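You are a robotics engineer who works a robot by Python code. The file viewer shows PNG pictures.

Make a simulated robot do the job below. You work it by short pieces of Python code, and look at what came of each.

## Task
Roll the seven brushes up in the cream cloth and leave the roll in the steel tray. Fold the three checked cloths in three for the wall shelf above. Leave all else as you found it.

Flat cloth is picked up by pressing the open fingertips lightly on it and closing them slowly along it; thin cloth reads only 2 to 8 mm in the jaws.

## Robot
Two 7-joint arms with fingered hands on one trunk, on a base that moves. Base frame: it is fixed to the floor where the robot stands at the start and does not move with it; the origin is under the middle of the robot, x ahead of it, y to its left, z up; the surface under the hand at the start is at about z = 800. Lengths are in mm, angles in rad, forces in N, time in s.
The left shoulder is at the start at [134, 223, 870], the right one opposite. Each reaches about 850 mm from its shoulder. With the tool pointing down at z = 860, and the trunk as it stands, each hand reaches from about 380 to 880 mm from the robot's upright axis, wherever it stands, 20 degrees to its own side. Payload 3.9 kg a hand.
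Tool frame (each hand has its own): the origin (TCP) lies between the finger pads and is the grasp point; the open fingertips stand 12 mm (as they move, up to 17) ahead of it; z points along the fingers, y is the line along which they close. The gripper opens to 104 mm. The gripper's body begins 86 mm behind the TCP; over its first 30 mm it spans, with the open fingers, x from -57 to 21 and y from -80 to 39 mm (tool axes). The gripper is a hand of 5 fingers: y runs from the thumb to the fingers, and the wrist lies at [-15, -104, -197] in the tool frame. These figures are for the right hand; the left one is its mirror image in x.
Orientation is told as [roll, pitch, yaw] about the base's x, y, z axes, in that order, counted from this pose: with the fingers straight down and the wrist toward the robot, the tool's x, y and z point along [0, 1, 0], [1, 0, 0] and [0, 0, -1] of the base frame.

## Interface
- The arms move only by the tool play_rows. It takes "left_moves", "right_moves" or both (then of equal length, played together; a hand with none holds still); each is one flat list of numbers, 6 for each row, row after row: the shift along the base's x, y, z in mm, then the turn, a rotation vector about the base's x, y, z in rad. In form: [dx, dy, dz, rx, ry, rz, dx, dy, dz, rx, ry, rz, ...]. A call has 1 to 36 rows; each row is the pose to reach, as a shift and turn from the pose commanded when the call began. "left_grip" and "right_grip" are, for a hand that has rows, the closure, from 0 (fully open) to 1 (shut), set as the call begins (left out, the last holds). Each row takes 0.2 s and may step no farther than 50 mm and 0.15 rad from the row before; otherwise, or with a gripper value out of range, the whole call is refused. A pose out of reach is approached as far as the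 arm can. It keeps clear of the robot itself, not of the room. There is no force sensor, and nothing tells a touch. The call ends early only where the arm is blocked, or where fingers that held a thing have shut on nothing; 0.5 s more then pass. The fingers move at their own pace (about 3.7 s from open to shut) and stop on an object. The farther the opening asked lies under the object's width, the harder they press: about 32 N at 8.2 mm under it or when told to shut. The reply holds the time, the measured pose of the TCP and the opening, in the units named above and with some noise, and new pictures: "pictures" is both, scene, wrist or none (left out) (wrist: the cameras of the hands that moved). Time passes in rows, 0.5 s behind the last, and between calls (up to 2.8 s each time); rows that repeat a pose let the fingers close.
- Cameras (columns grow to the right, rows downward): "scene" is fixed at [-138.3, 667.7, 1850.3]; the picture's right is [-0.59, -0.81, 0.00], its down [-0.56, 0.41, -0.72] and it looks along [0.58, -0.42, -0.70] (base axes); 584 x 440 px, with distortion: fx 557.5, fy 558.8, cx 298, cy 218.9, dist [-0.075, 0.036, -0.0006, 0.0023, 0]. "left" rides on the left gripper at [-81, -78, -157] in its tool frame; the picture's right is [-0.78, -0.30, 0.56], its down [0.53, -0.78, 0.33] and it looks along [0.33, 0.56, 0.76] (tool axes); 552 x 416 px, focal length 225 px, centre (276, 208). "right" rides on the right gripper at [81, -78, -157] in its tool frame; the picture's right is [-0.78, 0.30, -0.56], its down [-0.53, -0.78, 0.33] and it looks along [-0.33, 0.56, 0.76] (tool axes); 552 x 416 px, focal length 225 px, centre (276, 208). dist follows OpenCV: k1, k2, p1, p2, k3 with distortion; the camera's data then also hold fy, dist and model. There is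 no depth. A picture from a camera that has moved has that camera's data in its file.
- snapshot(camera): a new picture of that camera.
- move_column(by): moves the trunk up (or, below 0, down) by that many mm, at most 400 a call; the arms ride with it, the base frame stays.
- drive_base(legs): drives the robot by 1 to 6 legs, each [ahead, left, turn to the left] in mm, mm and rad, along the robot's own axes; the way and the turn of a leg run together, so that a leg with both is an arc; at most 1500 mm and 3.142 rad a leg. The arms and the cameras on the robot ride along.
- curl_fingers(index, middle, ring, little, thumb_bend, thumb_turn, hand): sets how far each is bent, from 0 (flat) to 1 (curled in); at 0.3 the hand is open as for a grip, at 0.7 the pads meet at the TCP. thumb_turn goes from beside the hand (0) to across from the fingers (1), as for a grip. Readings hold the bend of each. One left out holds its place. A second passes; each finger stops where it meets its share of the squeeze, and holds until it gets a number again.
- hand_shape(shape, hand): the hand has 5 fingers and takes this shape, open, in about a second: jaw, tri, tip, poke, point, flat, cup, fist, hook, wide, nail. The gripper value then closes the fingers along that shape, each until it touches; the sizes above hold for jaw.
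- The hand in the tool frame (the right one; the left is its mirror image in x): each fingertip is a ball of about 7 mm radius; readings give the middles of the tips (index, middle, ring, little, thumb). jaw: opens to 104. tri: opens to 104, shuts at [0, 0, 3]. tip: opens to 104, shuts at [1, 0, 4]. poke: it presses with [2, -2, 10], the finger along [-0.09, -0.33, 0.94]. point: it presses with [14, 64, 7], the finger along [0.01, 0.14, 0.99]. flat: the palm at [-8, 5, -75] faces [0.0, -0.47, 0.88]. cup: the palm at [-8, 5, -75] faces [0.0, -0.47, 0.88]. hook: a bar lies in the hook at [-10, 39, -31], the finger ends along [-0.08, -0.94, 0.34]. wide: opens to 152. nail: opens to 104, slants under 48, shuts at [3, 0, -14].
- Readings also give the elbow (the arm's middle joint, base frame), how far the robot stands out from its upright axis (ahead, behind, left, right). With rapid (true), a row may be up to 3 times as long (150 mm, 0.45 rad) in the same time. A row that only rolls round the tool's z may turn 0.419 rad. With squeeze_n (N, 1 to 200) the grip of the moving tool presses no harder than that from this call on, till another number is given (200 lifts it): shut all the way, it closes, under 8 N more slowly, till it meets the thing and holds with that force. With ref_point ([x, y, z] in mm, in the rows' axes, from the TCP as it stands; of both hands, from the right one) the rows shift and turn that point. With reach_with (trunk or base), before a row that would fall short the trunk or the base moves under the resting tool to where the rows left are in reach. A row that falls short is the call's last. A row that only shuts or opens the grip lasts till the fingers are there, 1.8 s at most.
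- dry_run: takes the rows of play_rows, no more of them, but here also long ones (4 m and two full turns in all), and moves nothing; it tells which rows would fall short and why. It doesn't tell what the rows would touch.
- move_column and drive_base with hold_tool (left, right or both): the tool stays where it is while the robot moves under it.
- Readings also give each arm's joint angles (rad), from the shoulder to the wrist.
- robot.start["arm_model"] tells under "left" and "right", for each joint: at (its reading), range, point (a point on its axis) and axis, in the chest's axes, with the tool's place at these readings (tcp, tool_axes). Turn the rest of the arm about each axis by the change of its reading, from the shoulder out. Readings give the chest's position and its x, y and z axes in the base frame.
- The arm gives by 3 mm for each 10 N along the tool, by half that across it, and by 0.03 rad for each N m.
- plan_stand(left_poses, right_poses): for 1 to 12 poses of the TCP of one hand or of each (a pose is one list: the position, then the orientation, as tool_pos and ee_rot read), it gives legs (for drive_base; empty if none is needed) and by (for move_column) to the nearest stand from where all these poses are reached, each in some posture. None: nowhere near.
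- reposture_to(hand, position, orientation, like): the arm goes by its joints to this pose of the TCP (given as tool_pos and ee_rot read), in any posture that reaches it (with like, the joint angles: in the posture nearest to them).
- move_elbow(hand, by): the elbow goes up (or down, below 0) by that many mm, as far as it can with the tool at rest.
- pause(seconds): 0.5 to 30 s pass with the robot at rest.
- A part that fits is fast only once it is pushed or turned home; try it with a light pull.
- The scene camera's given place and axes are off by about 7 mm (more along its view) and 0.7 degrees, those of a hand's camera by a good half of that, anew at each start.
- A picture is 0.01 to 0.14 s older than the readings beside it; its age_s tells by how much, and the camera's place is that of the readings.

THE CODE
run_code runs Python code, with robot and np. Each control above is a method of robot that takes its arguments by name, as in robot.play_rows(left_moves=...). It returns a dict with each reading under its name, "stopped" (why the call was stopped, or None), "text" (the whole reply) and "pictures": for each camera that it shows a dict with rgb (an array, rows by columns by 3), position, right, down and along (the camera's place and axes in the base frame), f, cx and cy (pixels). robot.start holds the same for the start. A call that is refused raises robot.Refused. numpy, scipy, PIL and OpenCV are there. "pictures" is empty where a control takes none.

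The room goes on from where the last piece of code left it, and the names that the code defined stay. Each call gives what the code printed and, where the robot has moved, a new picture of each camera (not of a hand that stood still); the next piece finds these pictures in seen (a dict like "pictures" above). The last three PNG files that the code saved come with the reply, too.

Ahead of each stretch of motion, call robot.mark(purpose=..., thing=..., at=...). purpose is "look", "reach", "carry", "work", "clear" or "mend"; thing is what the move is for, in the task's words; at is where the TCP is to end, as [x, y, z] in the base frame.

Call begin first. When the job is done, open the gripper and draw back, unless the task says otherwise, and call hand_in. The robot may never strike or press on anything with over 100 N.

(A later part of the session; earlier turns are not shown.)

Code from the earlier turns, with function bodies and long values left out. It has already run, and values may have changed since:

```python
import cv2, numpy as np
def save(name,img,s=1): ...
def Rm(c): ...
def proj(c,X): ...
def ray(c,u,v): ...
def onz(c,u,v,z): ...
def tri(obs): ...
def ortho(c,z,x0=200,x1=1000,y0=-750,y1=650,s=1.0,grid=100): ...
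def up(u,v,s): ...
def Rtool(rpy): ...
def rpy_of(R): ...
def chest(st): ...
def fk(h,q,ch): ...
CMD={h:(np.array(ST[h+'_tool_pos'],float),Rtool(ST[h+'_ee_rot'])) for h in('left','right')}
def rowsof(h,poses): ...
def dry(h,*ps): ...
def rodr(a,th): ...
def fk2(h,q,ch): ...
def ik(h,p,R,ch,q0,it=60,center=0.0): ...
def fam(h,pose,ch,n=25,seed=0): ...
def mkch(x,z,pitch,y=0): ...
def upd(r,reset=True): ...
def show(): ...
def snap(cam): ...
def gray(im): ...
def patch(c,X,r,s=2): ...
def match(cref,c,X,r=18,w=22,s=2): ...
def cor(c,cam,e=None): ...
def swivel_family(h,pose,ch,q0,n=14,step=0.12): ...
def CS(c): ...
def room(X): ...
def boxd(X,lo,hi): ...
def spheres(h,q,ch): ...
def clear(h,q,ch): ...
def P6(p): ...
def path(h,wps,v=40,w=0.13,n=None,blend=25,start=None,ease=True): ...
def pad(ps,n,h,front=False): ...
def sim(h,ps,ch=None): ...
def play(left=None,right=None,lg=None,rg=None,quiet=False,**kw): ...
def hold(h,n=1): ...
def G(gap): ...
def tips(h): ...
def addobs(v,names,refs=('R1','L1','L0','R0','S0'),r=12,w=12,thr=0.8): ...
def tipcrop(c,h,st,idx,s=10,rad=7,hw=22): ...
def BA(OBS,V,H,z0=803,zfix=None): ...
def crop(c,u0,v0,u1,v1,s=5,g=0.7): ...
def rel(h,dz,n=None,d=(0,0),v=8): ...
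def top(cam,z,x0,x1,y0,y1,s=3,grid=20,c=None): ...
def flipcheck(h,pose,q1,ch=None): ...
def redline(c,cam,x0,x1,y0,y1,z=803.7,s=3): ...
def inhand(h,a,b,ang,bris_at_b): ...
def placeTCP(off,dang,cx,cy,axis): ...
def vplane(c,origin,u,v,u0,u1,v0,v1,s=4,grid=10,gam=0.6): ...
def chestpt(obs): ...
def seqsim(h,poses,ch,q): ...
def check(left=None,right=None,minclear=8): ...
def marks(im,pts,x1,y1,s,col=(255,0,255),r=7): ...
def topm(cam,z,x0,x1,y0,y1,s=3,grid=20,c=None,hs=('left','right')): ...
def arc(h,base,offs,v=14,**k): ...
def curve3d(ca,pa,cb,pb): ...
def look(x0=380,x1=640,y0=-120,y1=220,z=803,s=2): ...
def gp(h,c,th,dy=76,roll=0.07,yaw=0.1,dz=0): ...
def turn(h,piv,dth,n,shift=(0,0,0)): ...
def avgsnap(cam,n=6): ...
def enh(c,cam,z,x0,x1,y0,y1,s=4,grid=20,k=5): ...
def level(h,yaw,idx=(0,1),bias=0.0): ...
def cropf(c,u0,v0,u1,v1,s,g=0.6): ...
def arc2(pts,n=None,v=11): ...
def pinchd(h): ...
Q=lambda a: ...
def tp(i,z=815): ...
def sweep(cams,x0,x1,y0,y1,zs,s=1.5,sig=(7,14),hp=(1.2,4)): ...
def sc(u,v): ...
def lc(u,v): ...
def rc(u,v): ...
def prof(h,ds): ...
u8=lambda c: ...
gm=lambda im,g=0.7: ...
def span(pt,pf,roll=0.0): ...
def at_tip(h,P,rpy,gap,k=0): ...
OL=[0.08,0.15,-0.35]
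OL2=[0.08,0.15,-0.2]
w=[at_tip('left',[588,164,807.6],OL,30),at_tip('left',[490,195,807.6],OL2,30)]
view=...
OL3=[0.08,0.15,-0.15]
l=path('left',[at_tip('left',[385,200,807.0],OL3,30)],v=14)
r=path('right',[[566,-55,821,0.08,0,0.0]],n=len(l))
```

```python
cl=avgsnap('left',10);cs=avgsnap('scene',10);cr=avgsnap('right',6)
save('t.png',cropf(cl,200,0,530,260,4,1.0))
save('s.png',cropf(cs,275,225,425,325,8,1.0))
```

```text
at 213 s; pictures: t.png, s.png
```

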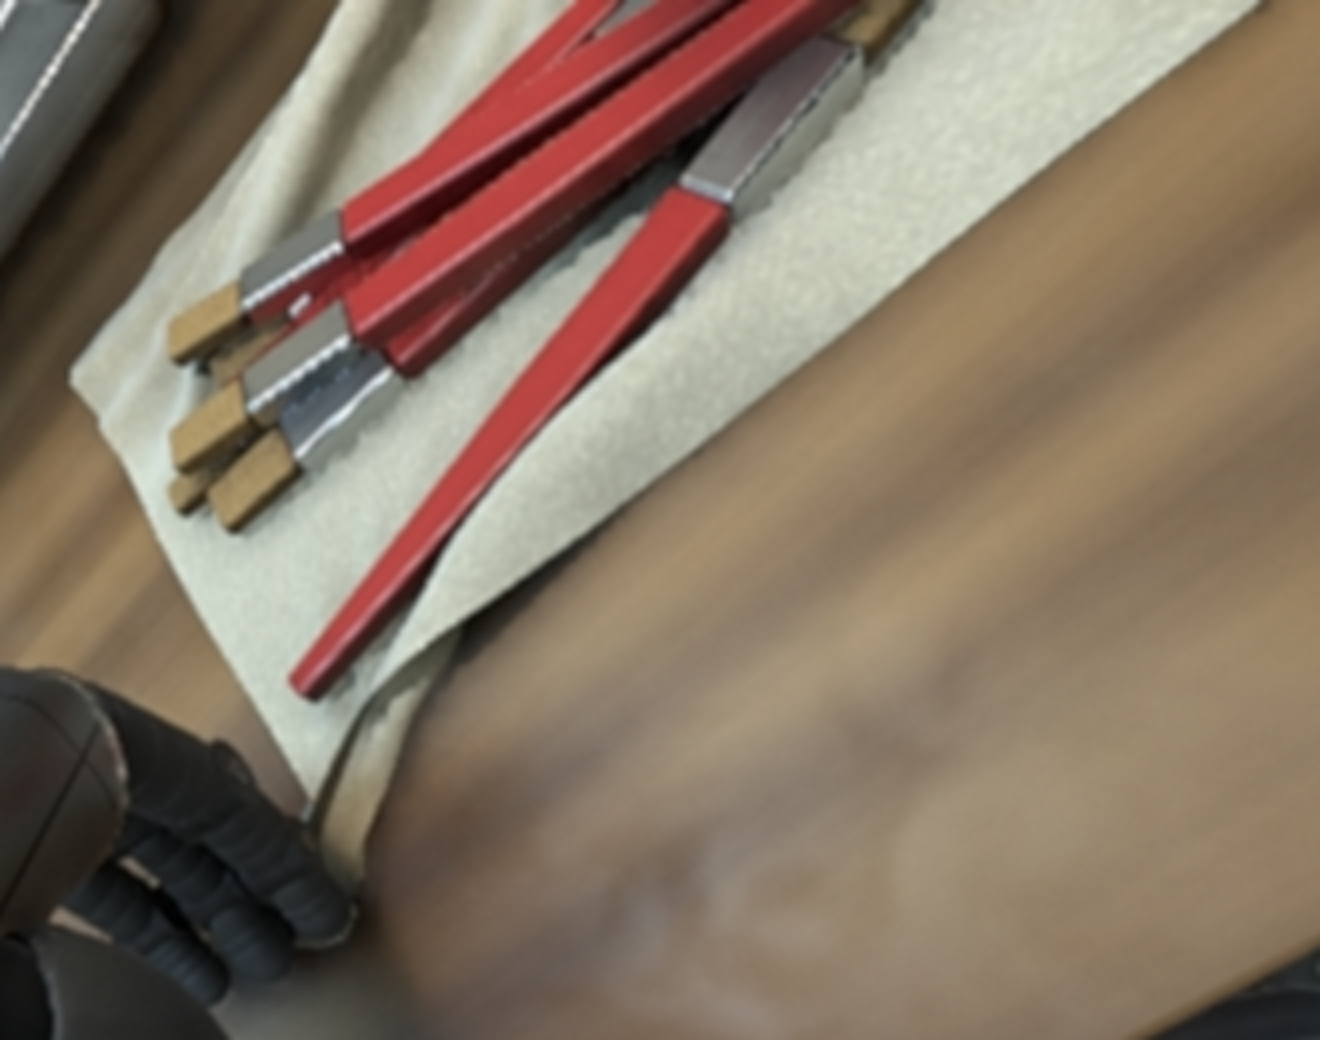

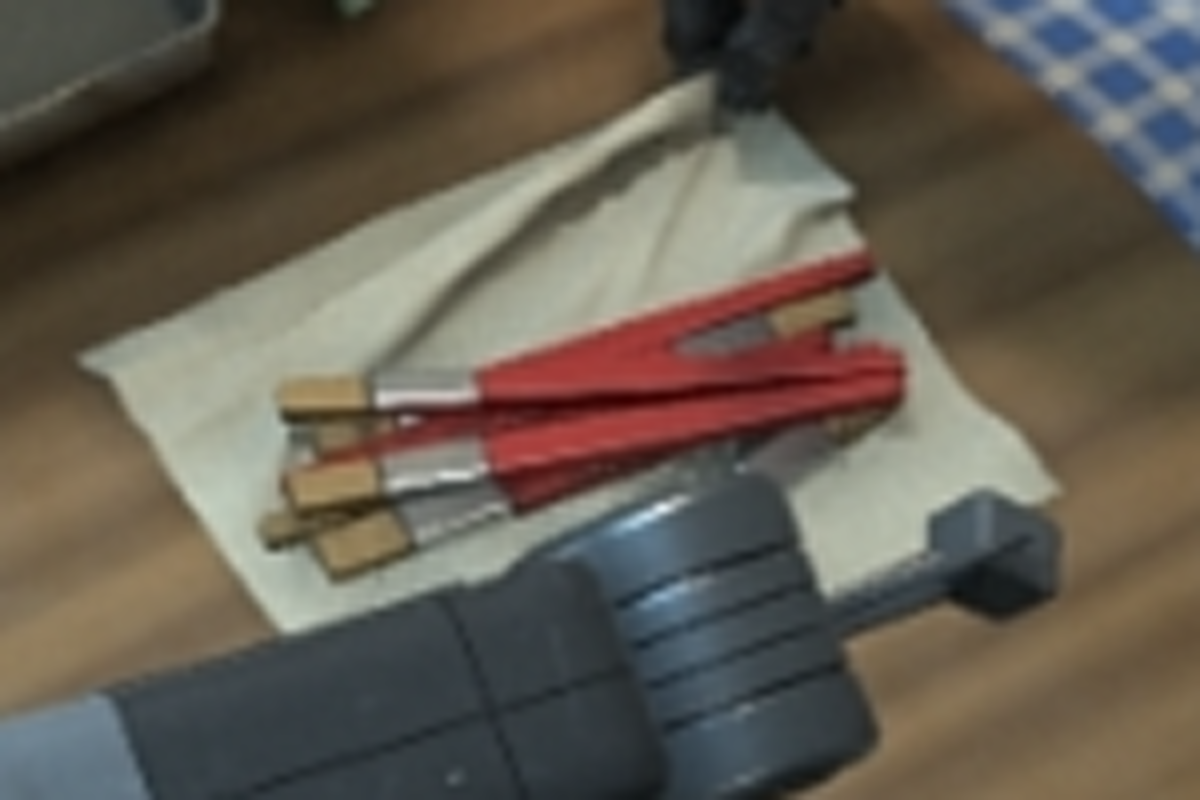

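```python
OL=[-0.03,0.1,-0.3];OR=[0.05,0.0,0.0]
l=path('left',[[364,209,835,0.08,0.15,-0.15],[450,200,880,0,0.1,-0.25],[560,185,872]+OL],v=[10,28,28])
r=hold('right',3)+path('right',[[566,-58,845]+OR,[555,-75,880]+OR],n=len(l)-3)
if check(l,r):
    robot.mark(purpose='mend',thing='cream cloth',at=[560,185,872])
    play(l,r,lg=G(30),rg=G(30))
    cc=view(330,670,-110,230,803,2.05,('left','scene'))
    c=u8(avgsnap('right',4));save('t3.png',np.hstack([crop(c,0,0,330,416,1.9),gm(top('right',803,330,670,-110,230,416*1.9/340,20,c=c))[:790]]) if False else gm(top('right',803,400,670,-110,230,3,20,c=c)))
```

```text
left 12 {'clear': (53, 'table', 'knuck'), 'err': np.float64(0.4), 'margin': np.float64(0.31), 'q': [1.57, 0.47, -1.77, 1.52, 1.12, -0.95, 0.93], 'el': [319.0, 474.0, 1146.0]}
right 12 {'clear': (54, 'table', 'knuck'), 'err': np.float64(0.1), 'margin': np.float64(0.49), 'q': [0.7, 0.48, -0.5, 1.76, 0.45, -1.52, 0.56], 'el': [223.0, -246.0, 940.0]}
['every row is in reach']
t 216.2 stopped None base [-0.9, 116.4, 0.011] chest [-14.8, 116.3, 1169.4] pitch 0.048 trav [-280.0, 111.0]
  left [558.4, 185.4, 872.2] [-0.03, 0.101, -0.304] gap 30.1 jaw q [1.57, 0.48, -1.78, 1.53, 1.11, -0.95, 0.94] el [319.0, 476.0, 1146.0]
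  right [554.9, -74.5, 879.8] [0.054, 0.002, 0.0] gap 31.7 jaw q [0.69, 0.48, -0.49, 1.76, 0.45, -1.51, 0.56] el [220.0, -246.0, 939.0]
at 216 s; pictures: scene, right, left, t.png, t3.png
```

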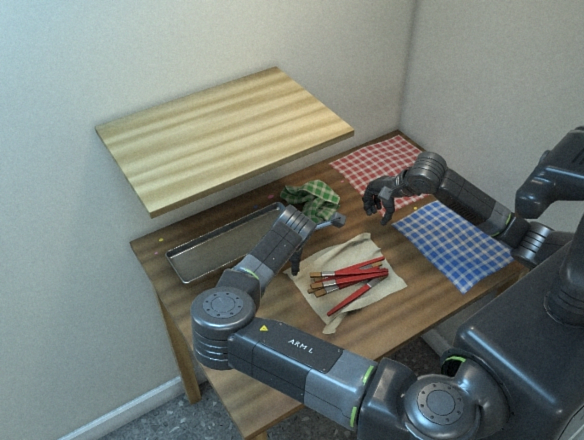

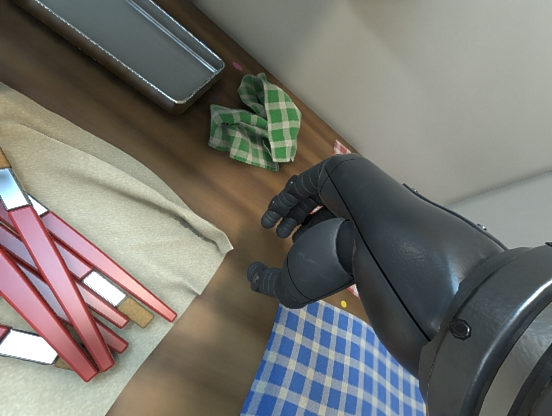

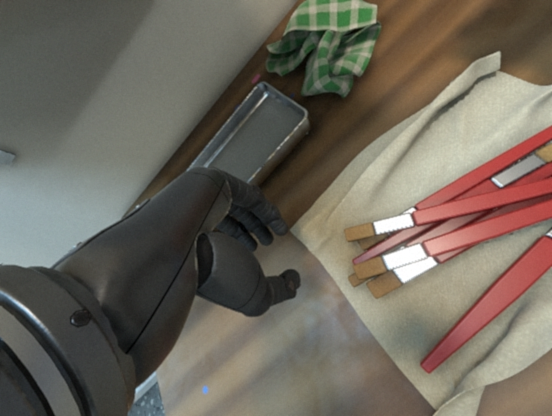

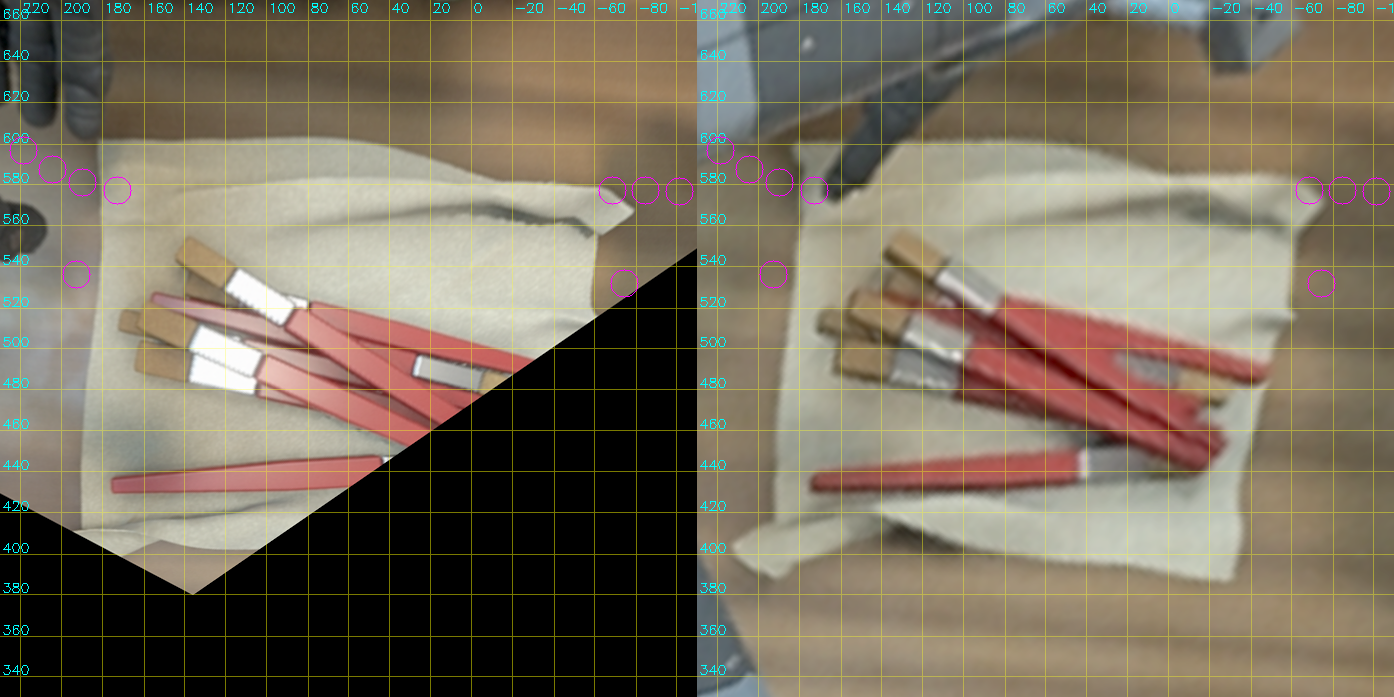

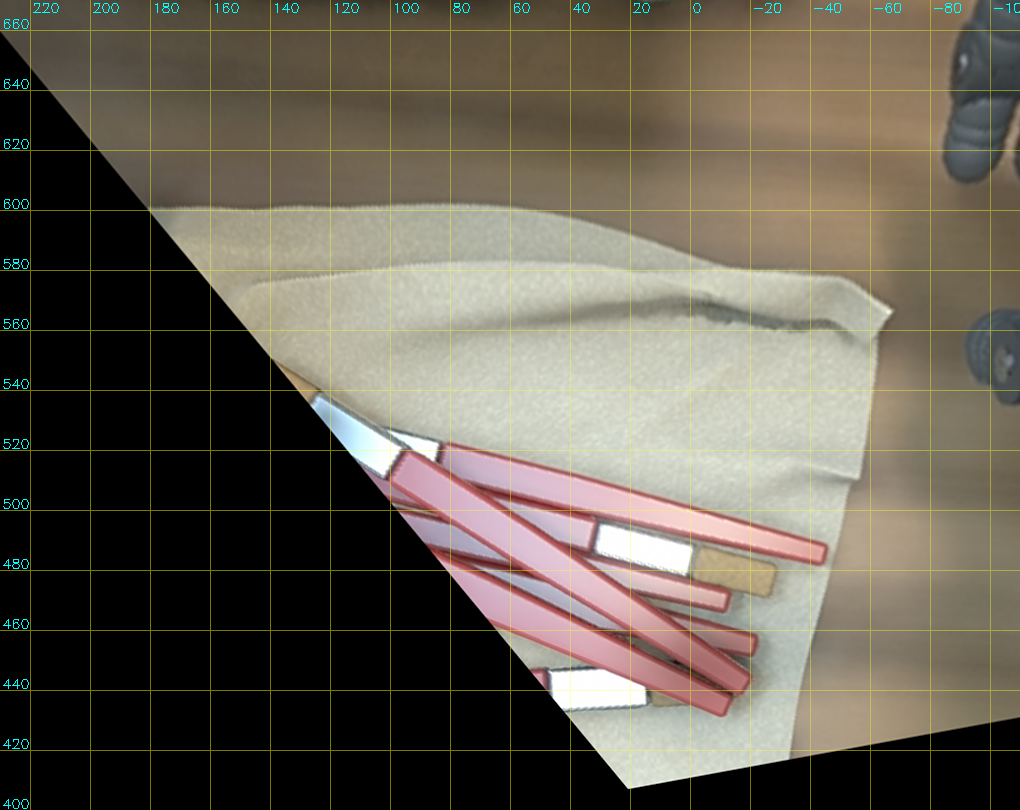

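```python
OL=[0.06,0.12,-0.3];OR=[-0.04,0.15,0.1]
l1=path('left',[at_tip('left',P,OL,30) for P in([591,171,830],[591,171,813],[591,171,806.9])],v=[20,10,4])
r1=path('right',[at_tip('right',P,OR,30) for P in([420,-35,860],[398,-21,830],[398,-21,813],[398,-21,806.9])],v=[35,25,10,4])
l1=path('left',[at_tip('left',P,OL,30) for P in([591,171,830],[591,171,813],[591,171,806.9])],v=[10,6,3],n=len(r1))
l2=path('left',[at_tip('left',[617,188,806.9],OL,30)],v=7,start=l1[-1]);r2=path('right',[at_tip('right',[376,-46,806.9],OR,30)],n=len(l2),start=r1[-1])
if check(l1+l2,r1+r2):
    robot.mark(purpose='mend',thing='cream cloth',at=list(map(float,l2[-1][0].round())))
    play(l1+l2,r1+r2);print(tips('left').round(1).tolist(),tips('right').round(1).tolist())
    cc=view(330,670,-110,230,803,2.05,('left','scene'))
    c=u8(avgsnap('right',4));save('t3.png',gm(top('right',803,330,600,-110,230,3,20,c=c)))
```

```text
left 18 {'clear': (48, 'table', 'knuck'), 'err': np.float64(0.2), 'margin': np.float64(0.73), 'q': [1.49, 0.36, -1.82, 1.26, 1.11, -0.88, 0.8], 'el': [330.0, 440.0, 1119.0]}
right 18 {'clear': (48, 'table', 'knuck'), 'err': np.float64(0.4), 'margin': np.float64(0.15), 'q': [0.31, 0.63, -0.61, 2.31, 0.36, -1.7, 0.74], 'el': [115.0, -290.0, 906.0]}
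['every row is in reach']
t 220.3 stopped None base [-0.9, 116.4, 0.011] chest [-16.0, 116.3, 1169.0] pitch 0.047 trav [-280.0, 111.0]
  left [596.7, 199.3, 815.0] [0.054, 0.114, -0.305] gap 30.7 jaw q [1.48, 0.37, -1.82, 1.27, 1.1, -0.87, 0.81] el [329.0, 443.0, 1117.0]
  right [355.6, -53.2, 816.0] [-0.04, 0.148, 0.101] gap 30.1 jaw q [0.31, 0.64, -0.61, 2.3, 0.35, -1.69, 0.74] el [113.0, -290.0, 907.0]
[[615.8, 188.4, 808.5], [619.6, 204.1, 809.3], [625.7, 218.3, 812.5], [635.1, 231.3, 826.4], [574.7, 206.7, 814.7]] [[376.3, -45.8, 809.2], [378.1, -61.7, 808.9], [379.8, -77.7, 813.2], [385.8, -92.6, 826.5], [332.6, -56.0, 817.1]]
at 220 s; pictures: scene, right, left, t.png, t3.png
```

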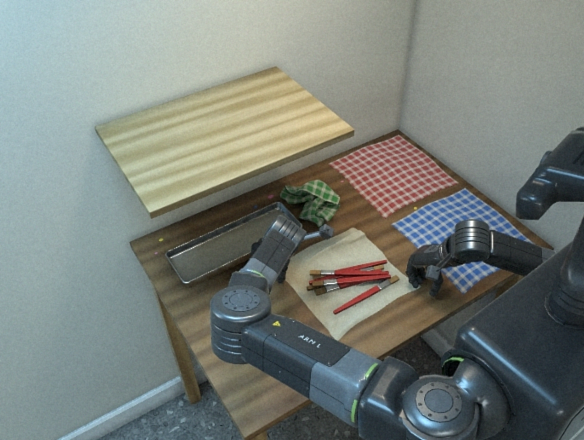

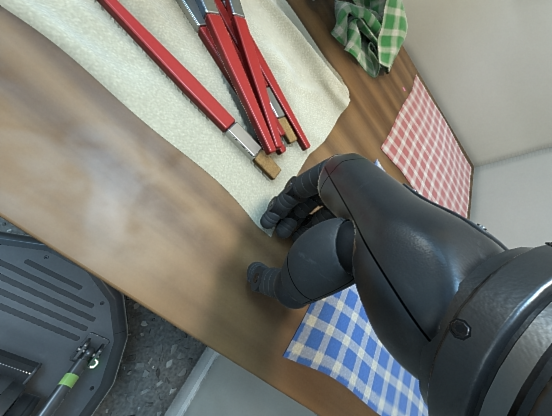

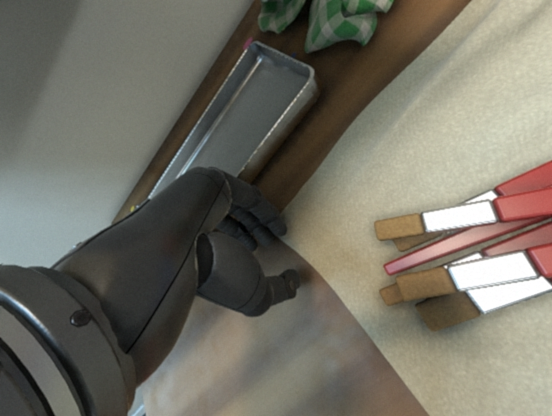

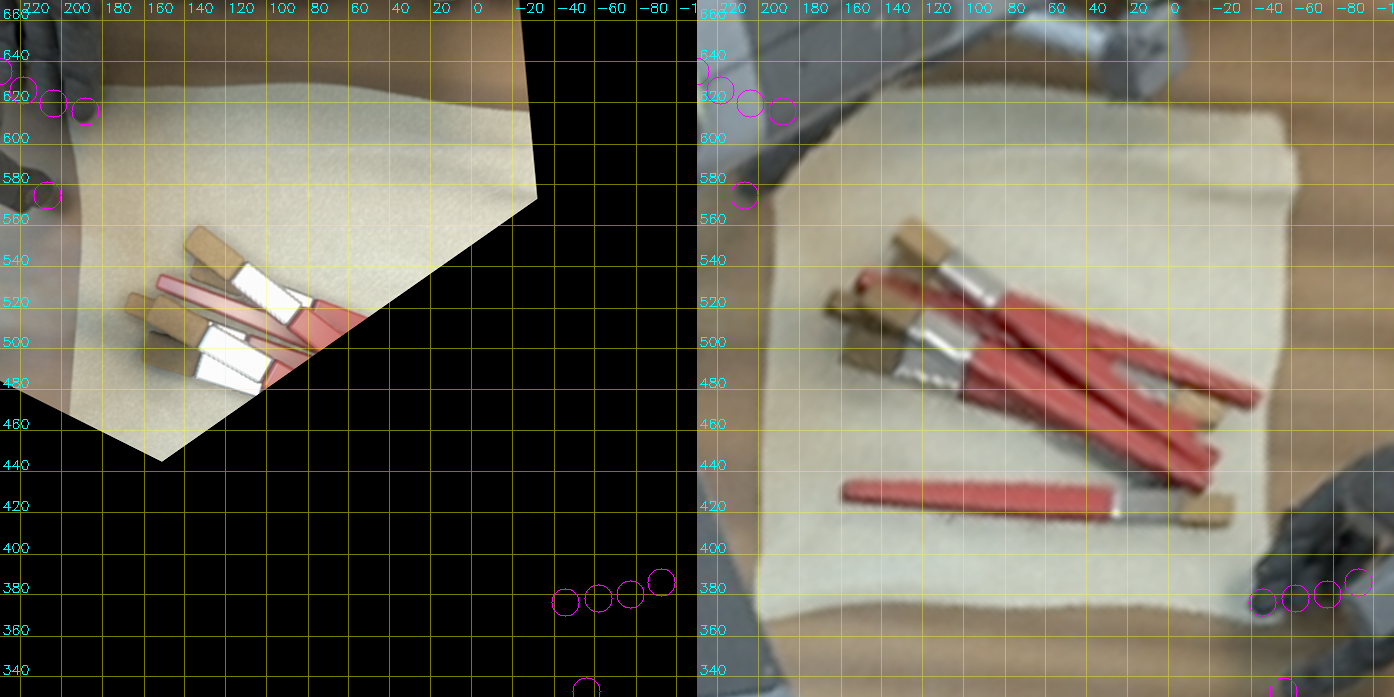

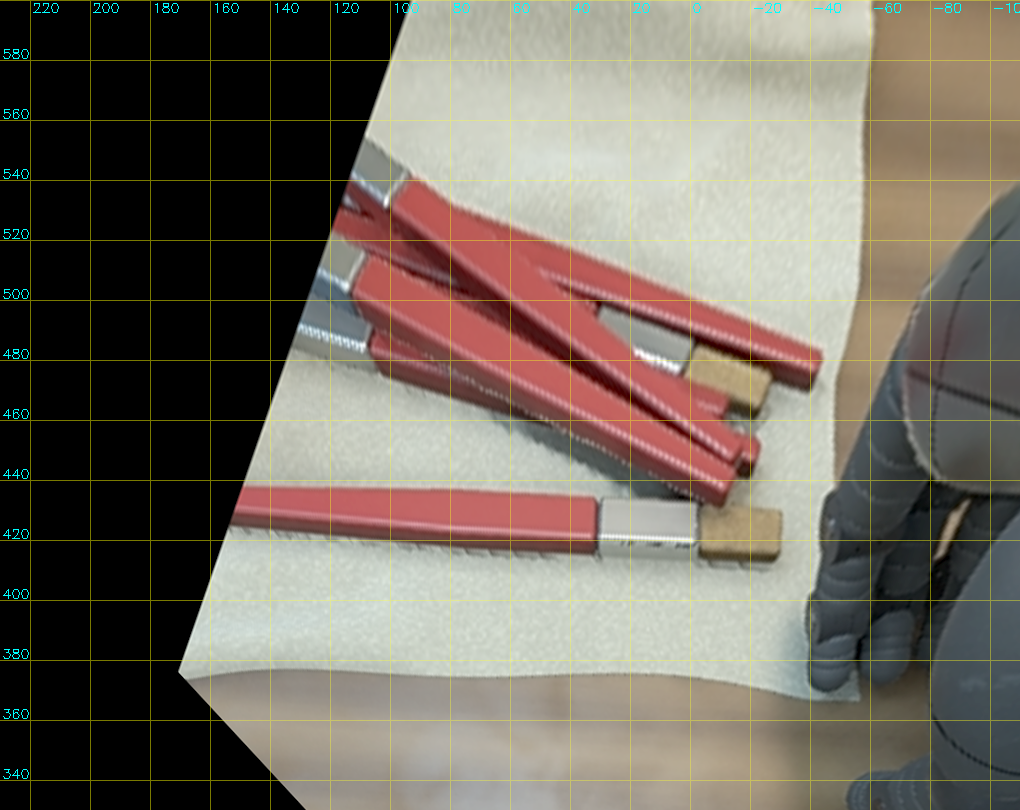

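```python
OL=[-0.06,0.0,-0.32]
l=path('left',[[595,197,835,0.05,0.11,-0.3],[530,110,868]+OL,[492,62,845]+OL],v=[12,30,22])
if check(l):
    robot.mark(purpose='mend',thing='brushes',at=[492,62,845])
    play(l,lg=G(76))
    cl=avgsnap('left',6);cr=avgsnap('right',6);cs=avgsnap('scene',6)
    save('t.png',np.hstack([gm(topm('left',810,400,590,-60,190,2.8,20,c=u8(cl))),gm(topm('right',810,400,590,-60,190,2.8,20,c=u8(cr)))]))
    save('t3.png',np.hstack([cropf(cl,220,60,552,400,2.2,0.8),cropf(cr,60,0,392,340,2.2,0.8)]))
```

```text
left 11 {'clear': (53, 'table', 'knuck'), 'err': np.float64(0.3), 'margin': np.float64(0.66), 'q': [1.48, 0.26, -1.79, 1.66, 0.78, -1.05, 1.36], 'el': [337.0, 407.0, 1115.0]}
['every row is in reach']
t 223.2 stopped None base [-0.9, 116.4, 0.011] chest [-16.1, 115.7, 1169.4] pitch 0.047 trav [-280.0, 111.0]
  left [491.0, 61.8, 845.3] [-0.059, 0.0, -0.318] gap 75.5 jaw q [1.46, 0.26, -1.78, 1.66, 0.76, -1.06, 1.37] el [337.0, 408.0, 1111.0]
  right [355.0, -53.5, 815.4] [-0.04, 0.15, 0.101] gap 31.0 jaw q [0.3, 0.64, -0.61, 2.3, 0.35, -1.7, 0.74] el [113.0, -290.0, 907.0]
at 223 s; pictures: scene, left, t.png, t3.png
```

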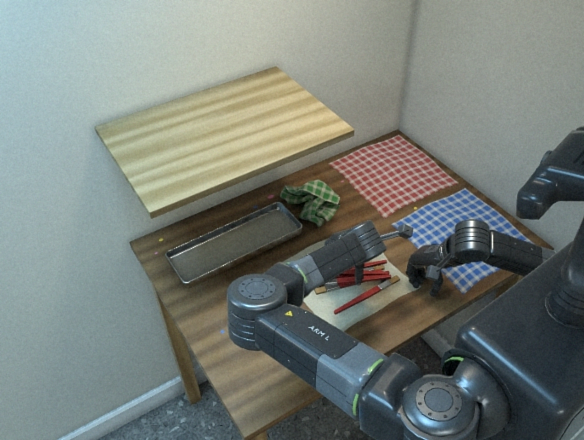

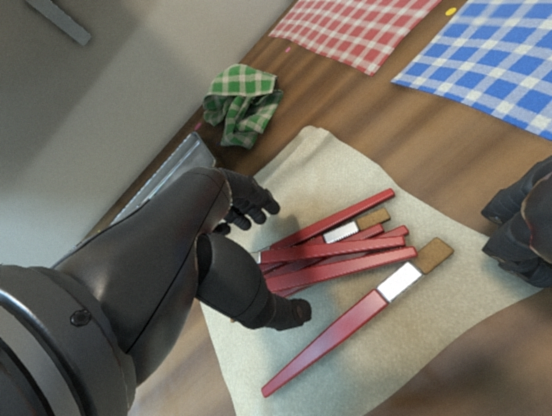

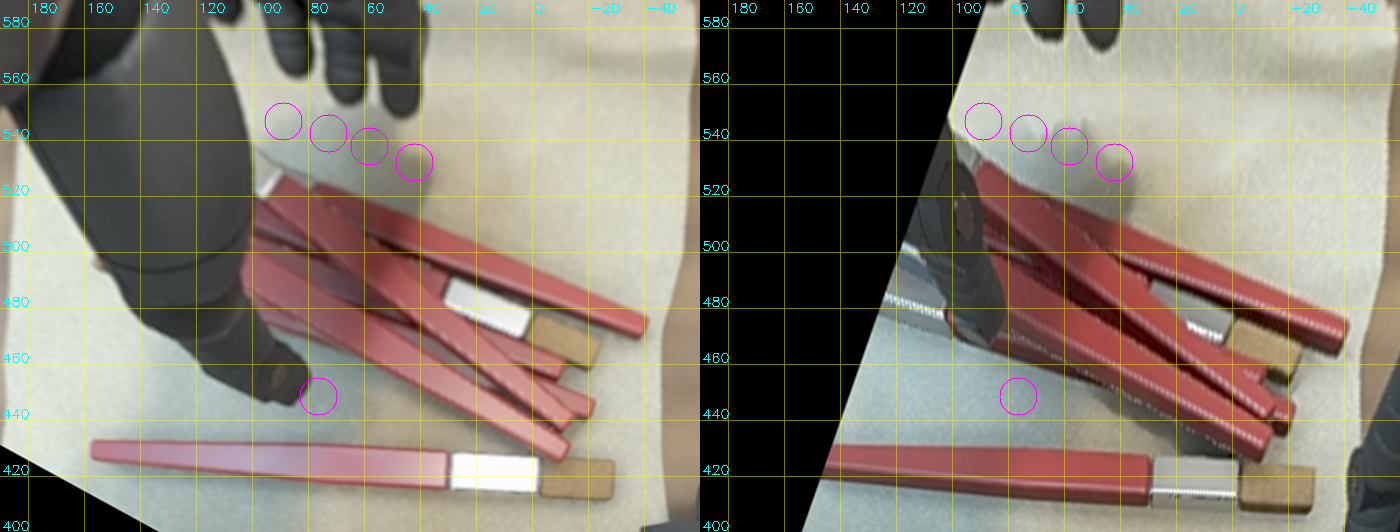

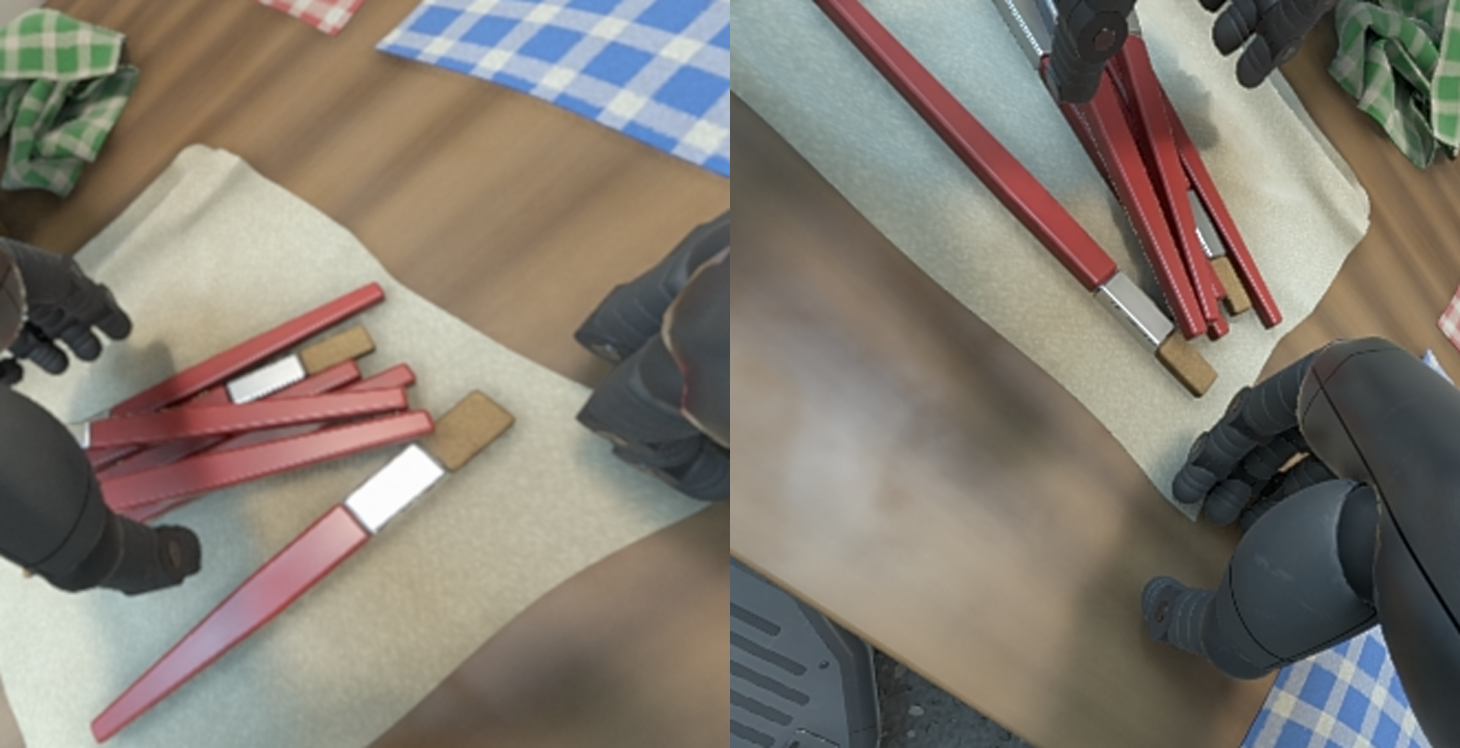

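```python
OL=[-0.06,-0.025,-0.32]
l=path('left',[[493,67,822]+OL,[493,67,813.3]+OL],v=[12,5])
robot.mark(purpose='mend',thing='brushes',at=[493,67,813])
play(l,lg=G(68),quiet=True)
play(hold('left',1),lg=G(25),squeeze_n=10);print(tips('left').round(1).tolist())
def v2(x0=400,x1=590,y0=-60,y1=190,z=810,s=2.8):
    cl=avgsnap('left',4);cr=avgsnap('right',4);cs=avgsnap('scene',4)
    save('t.png',np.hstack([gm(topm('left',z,x0,x1,y0,y1,s,20,c=u8(cl))),gm(topm('right',z,x0,x1,y0,y1,s,20,c=u8(cr)))]))
    save('t3.png',np.hstack([cropf(cl,220,30,552,370,2.2,0.8),cropf(cr,0,0,332,340,2.2,0.8)]))
    save('s.png',cropf(cs,270,200,450,350,5,0.9));return cl,cr,cs
cl,cr,cs=v2()
```

```text
t 230.2 stopped None base [-0.9, 116.4, 0.011] chest [-16.0, 115.6, 1168.9] pitch 0.047 trav [-280.0, 111.0]
  left [492.0, 67.0, 813.9] [-0.059, -0.028, -0.318] gap 42.6 jaw q [1.41, 0.26, -1.82, 1.64, 0.66, -1.01, 1.42] el [333.0, 410.0, 1093.0]
  right [355.1, -53.9, 815.4] [-0.042, 0.15, 0.101] gap 31.4 jaw q [0.31, 0.64, -0.61, 2.3, 0.35, -1.7, 0.74] el [113.0, -291.0, 907.0]
[[516.1, 52.3, 811.1], [521.4, 68.1, 810.3], [525.8, 85.1, 813.1], [528.5, 100.1, 824.2], [460.3, 76.7, 809.8]]
at 230 s; pictures: scene, left, t.png, t3.png, s.png
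```

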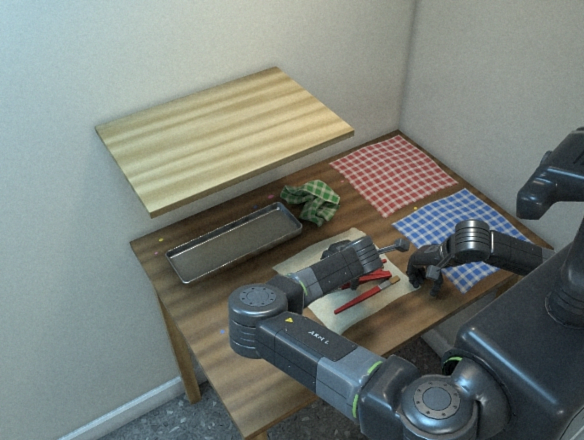

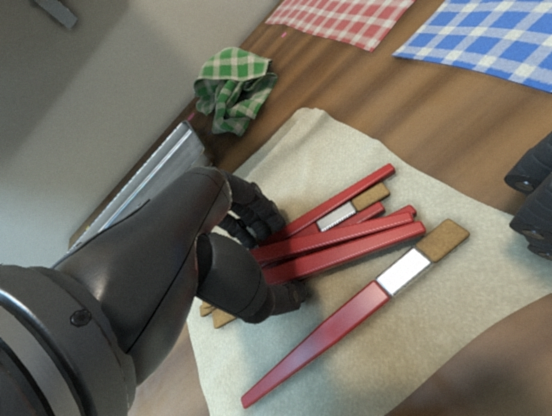

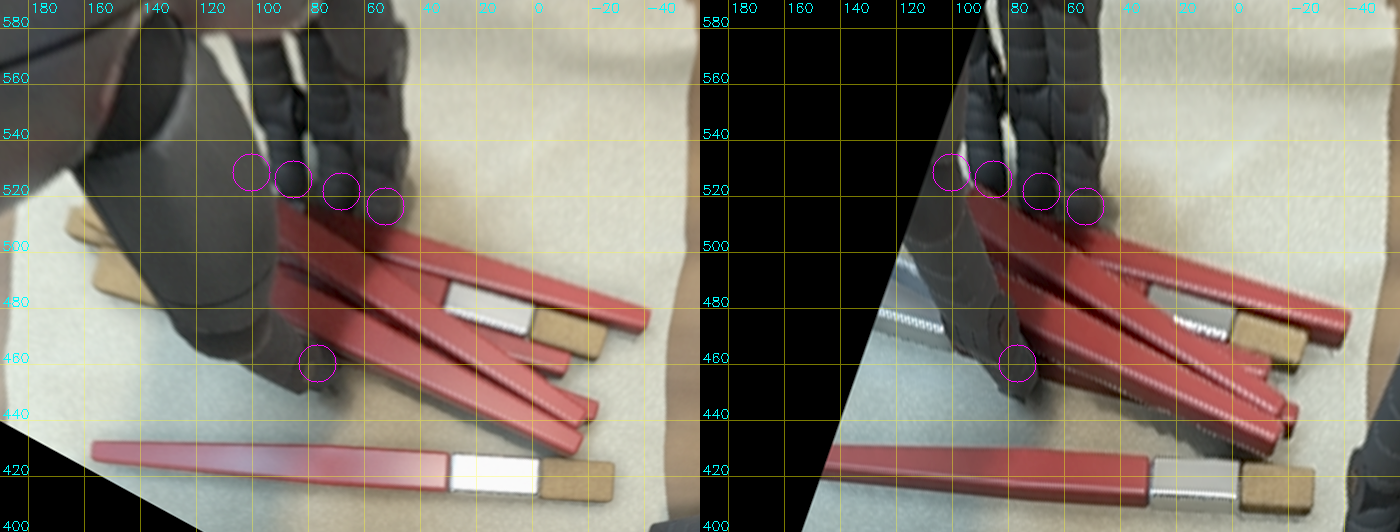

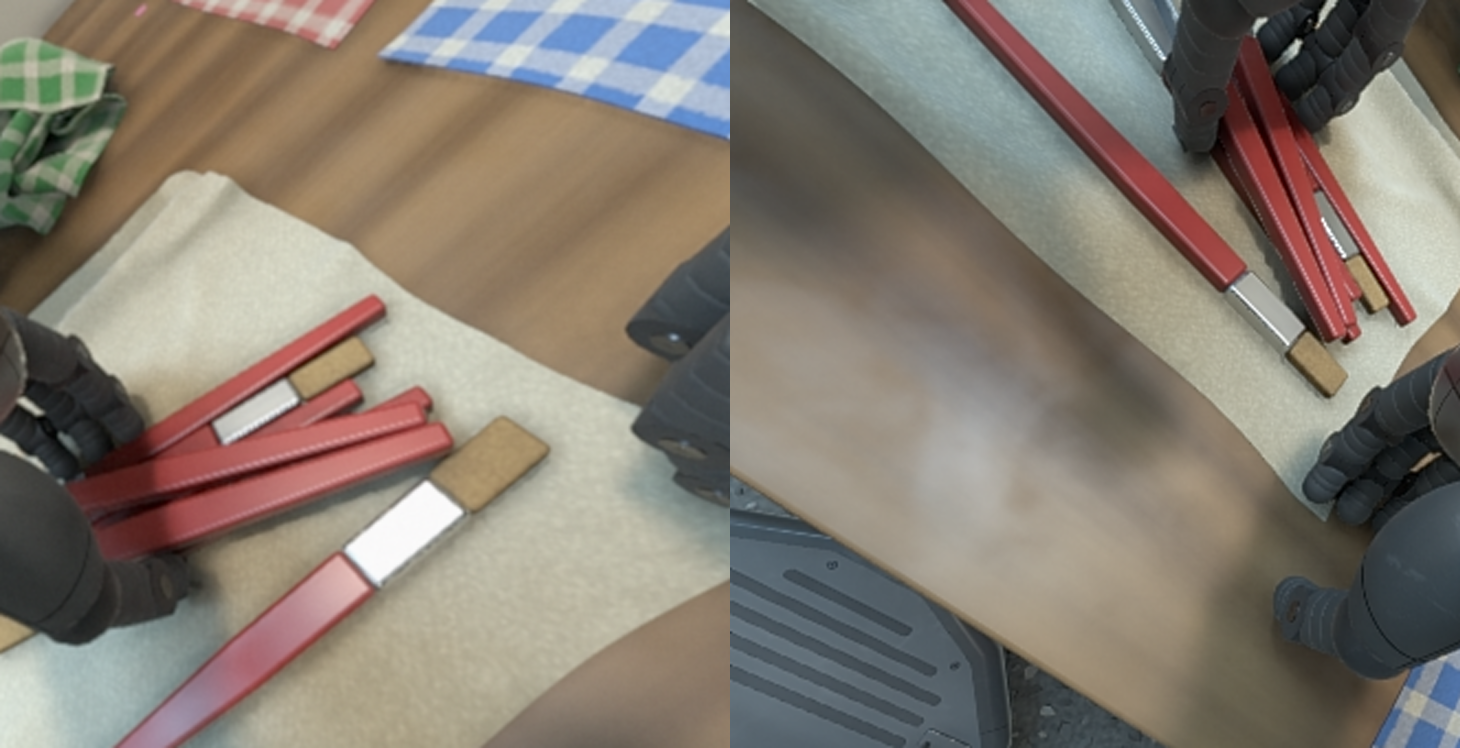

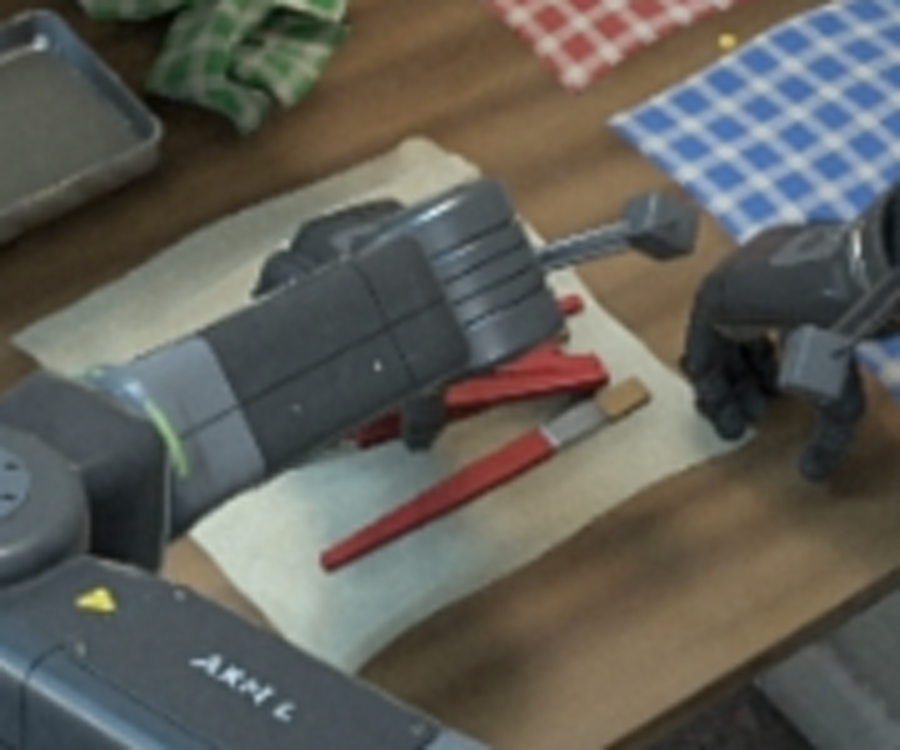

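```python
OL2=[-0.06,-0.025,-0.02]
l=path('left',[[495,67,818]+OL,[524,72,818]+OL2,[526,72,813.5]+OL2],v=[3,6,3],w=0.06)
if check(l):
    robot.mark(purpose='mend',thing='brushes',at=[526,72,813.5])
    play(l);print(tips('left').round(1).tolist())
    cl,cr,cs=v2(400,640,-70,210,810,2.5)
```

```text
left 10 {'clear': (48, 'table', 'knuck'), 'err': np.float64(0.3), 'margin': np.float64(0.58), 'q': [1.39, 0.18, -1.78, 1.5, 0.67, -1.18, 1.59], 'el': [337.0, 381.0, 1089.0]}
['every row is in reach']
t 234.9 stopped None base [-0.9, 116.4, 0.011] chest [-16.7, 115.9, 1168.9] pitch 0.046 trav [-280.0, 111.0]
  left [525.0, 71.3, 819.2] [-0.061, -0.035, -0.021] gap 41.3 jaw q [1.38, 0.18, -1.76, 1.51, 0.64, -1.19, 1.59] el [336.0, 384.0, 1084.0]
  right [354.8, -53.4, 815.6] [-0.04, 0.148, 0.101] gap 31.4 jaw q [0.31, 0.64, -0.61, 2.3, 0.35, -1.69, 0.74] el [113.0, -290.0, 907.0]
[[551.4, 64.4, 816.1], [552.5, 82.0, 814.9], [550.4, 98.3, 818.6], [548.6, 114.4, 829.5], [493.3, 70.6, 815.0]]
at 235 s; pictures: scene, left, t.png, t3.png, s.png
```

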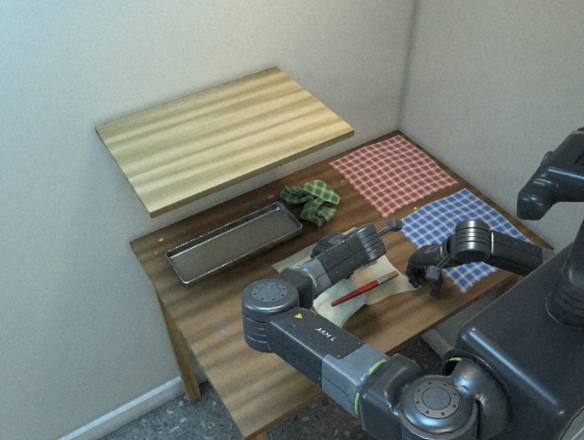

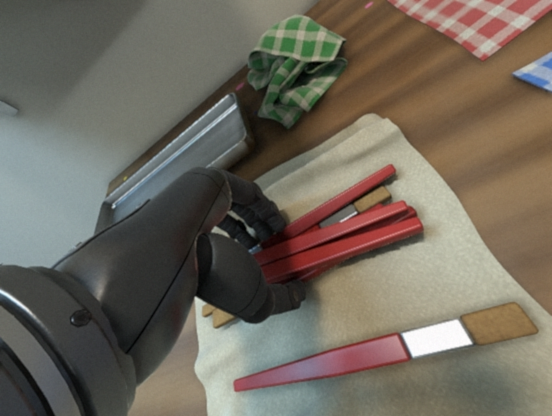

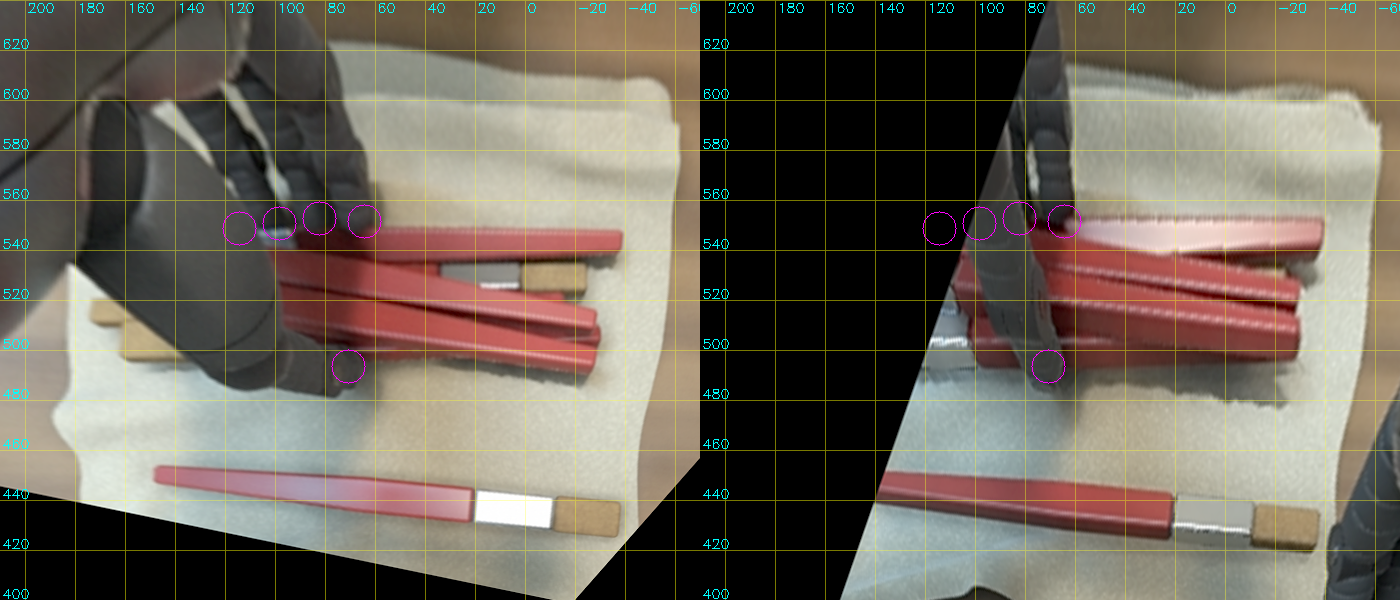

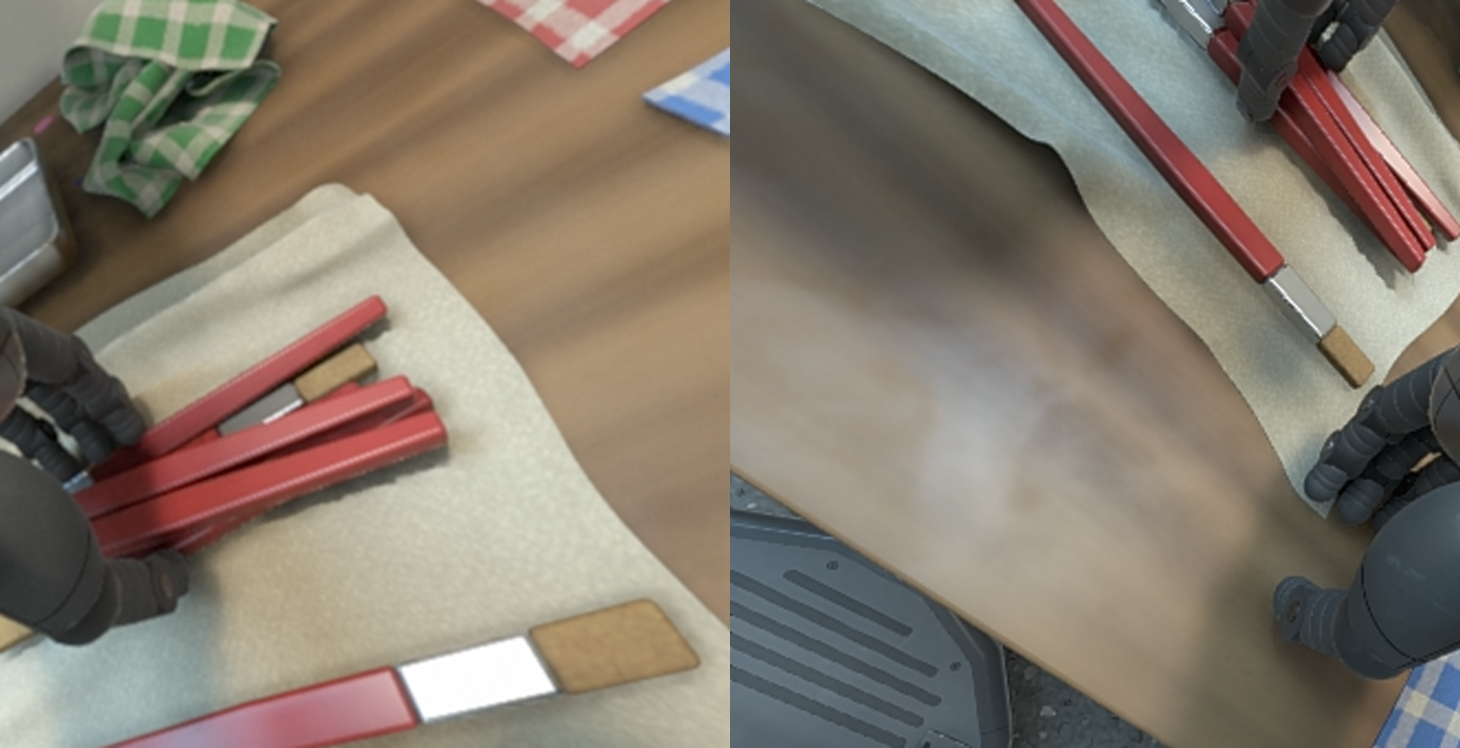

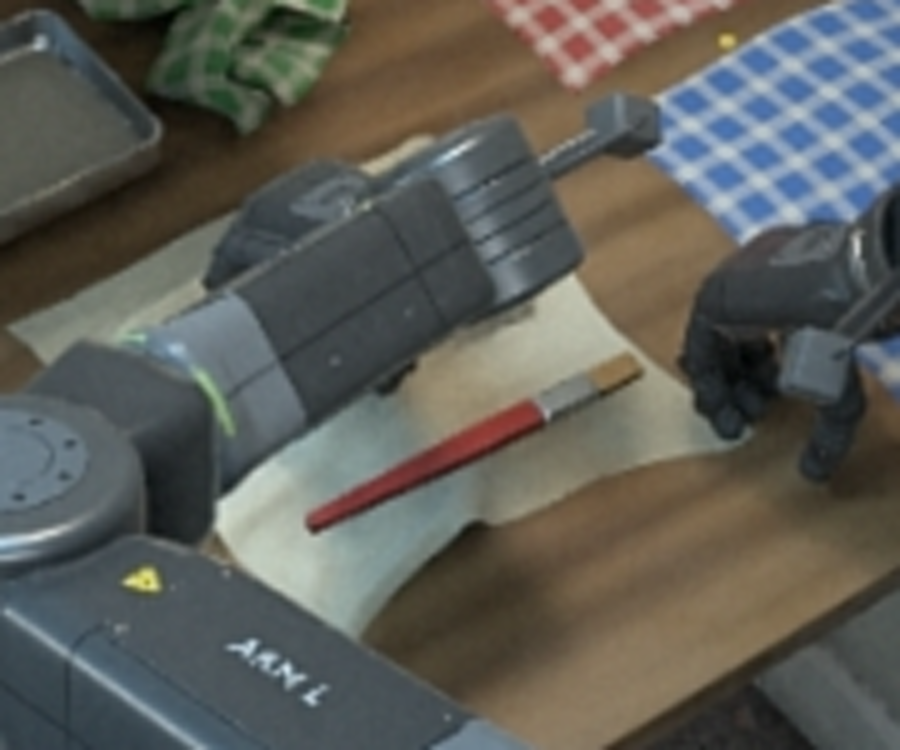

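```python
OL2=[-0.06,-0.025,-0.02];OL=[0.0,-0.02,-0.09]
l=path('left',[[525.5,72,818.5]+OL2],n=1,ease=False);l+=[l[-1]]*2
l+=path('left',[[524,72,842]+OL2,[480,58,852]+OL,[442,46,835]+OL],v=[9,20,18],start=l[-1])
if check(l):
    robot.mark(purpose='mend',thing='seventh brush',at=[442,46,835])
    play(l[:6],lg=G(54),quiet=True);play(l[6:],lg=G(28))
    cl,cr,cs=v2(380,620,-70,210,810,2.5)
```

```text
left 12 {'clear': (53, 'table', 'knuck'), 'err': np.float64(0.1), 'margin': np.float64(0.54), 'q': [1.41, 0.13, -1.78, 1.75, 0.65, -1.41, 1.68], 'el': [339.0, 367.0, 1094.0]}
['every row is in reach']
t 241.2 stopped None base [-0.9, 116.4, 0.011] chest [-16.4, 115.6, 1169.9] pitch 0.046 trav [-280.0, 111.0]
  left [441.8, 46.0, 835.7] [0.002, -0.024, -0.091] gap 27.2 jaw q [1.41, 0.13, -1.79, 1.75, 0.64, -1.41, 1.69] el [339.0, 366.9, 1093.0]
  right [354.7, -53.6, 815.7] [-0.04, 0.15, 0.101] gap 30.1 jaw q [0.3, 0.64, -0.61, 2.3, 0.35, -1.69, 0.74] el [113.0, -291.0, 908.0]
at 241 s; pictures: scene, left, t.png, t3.png, s.png
```

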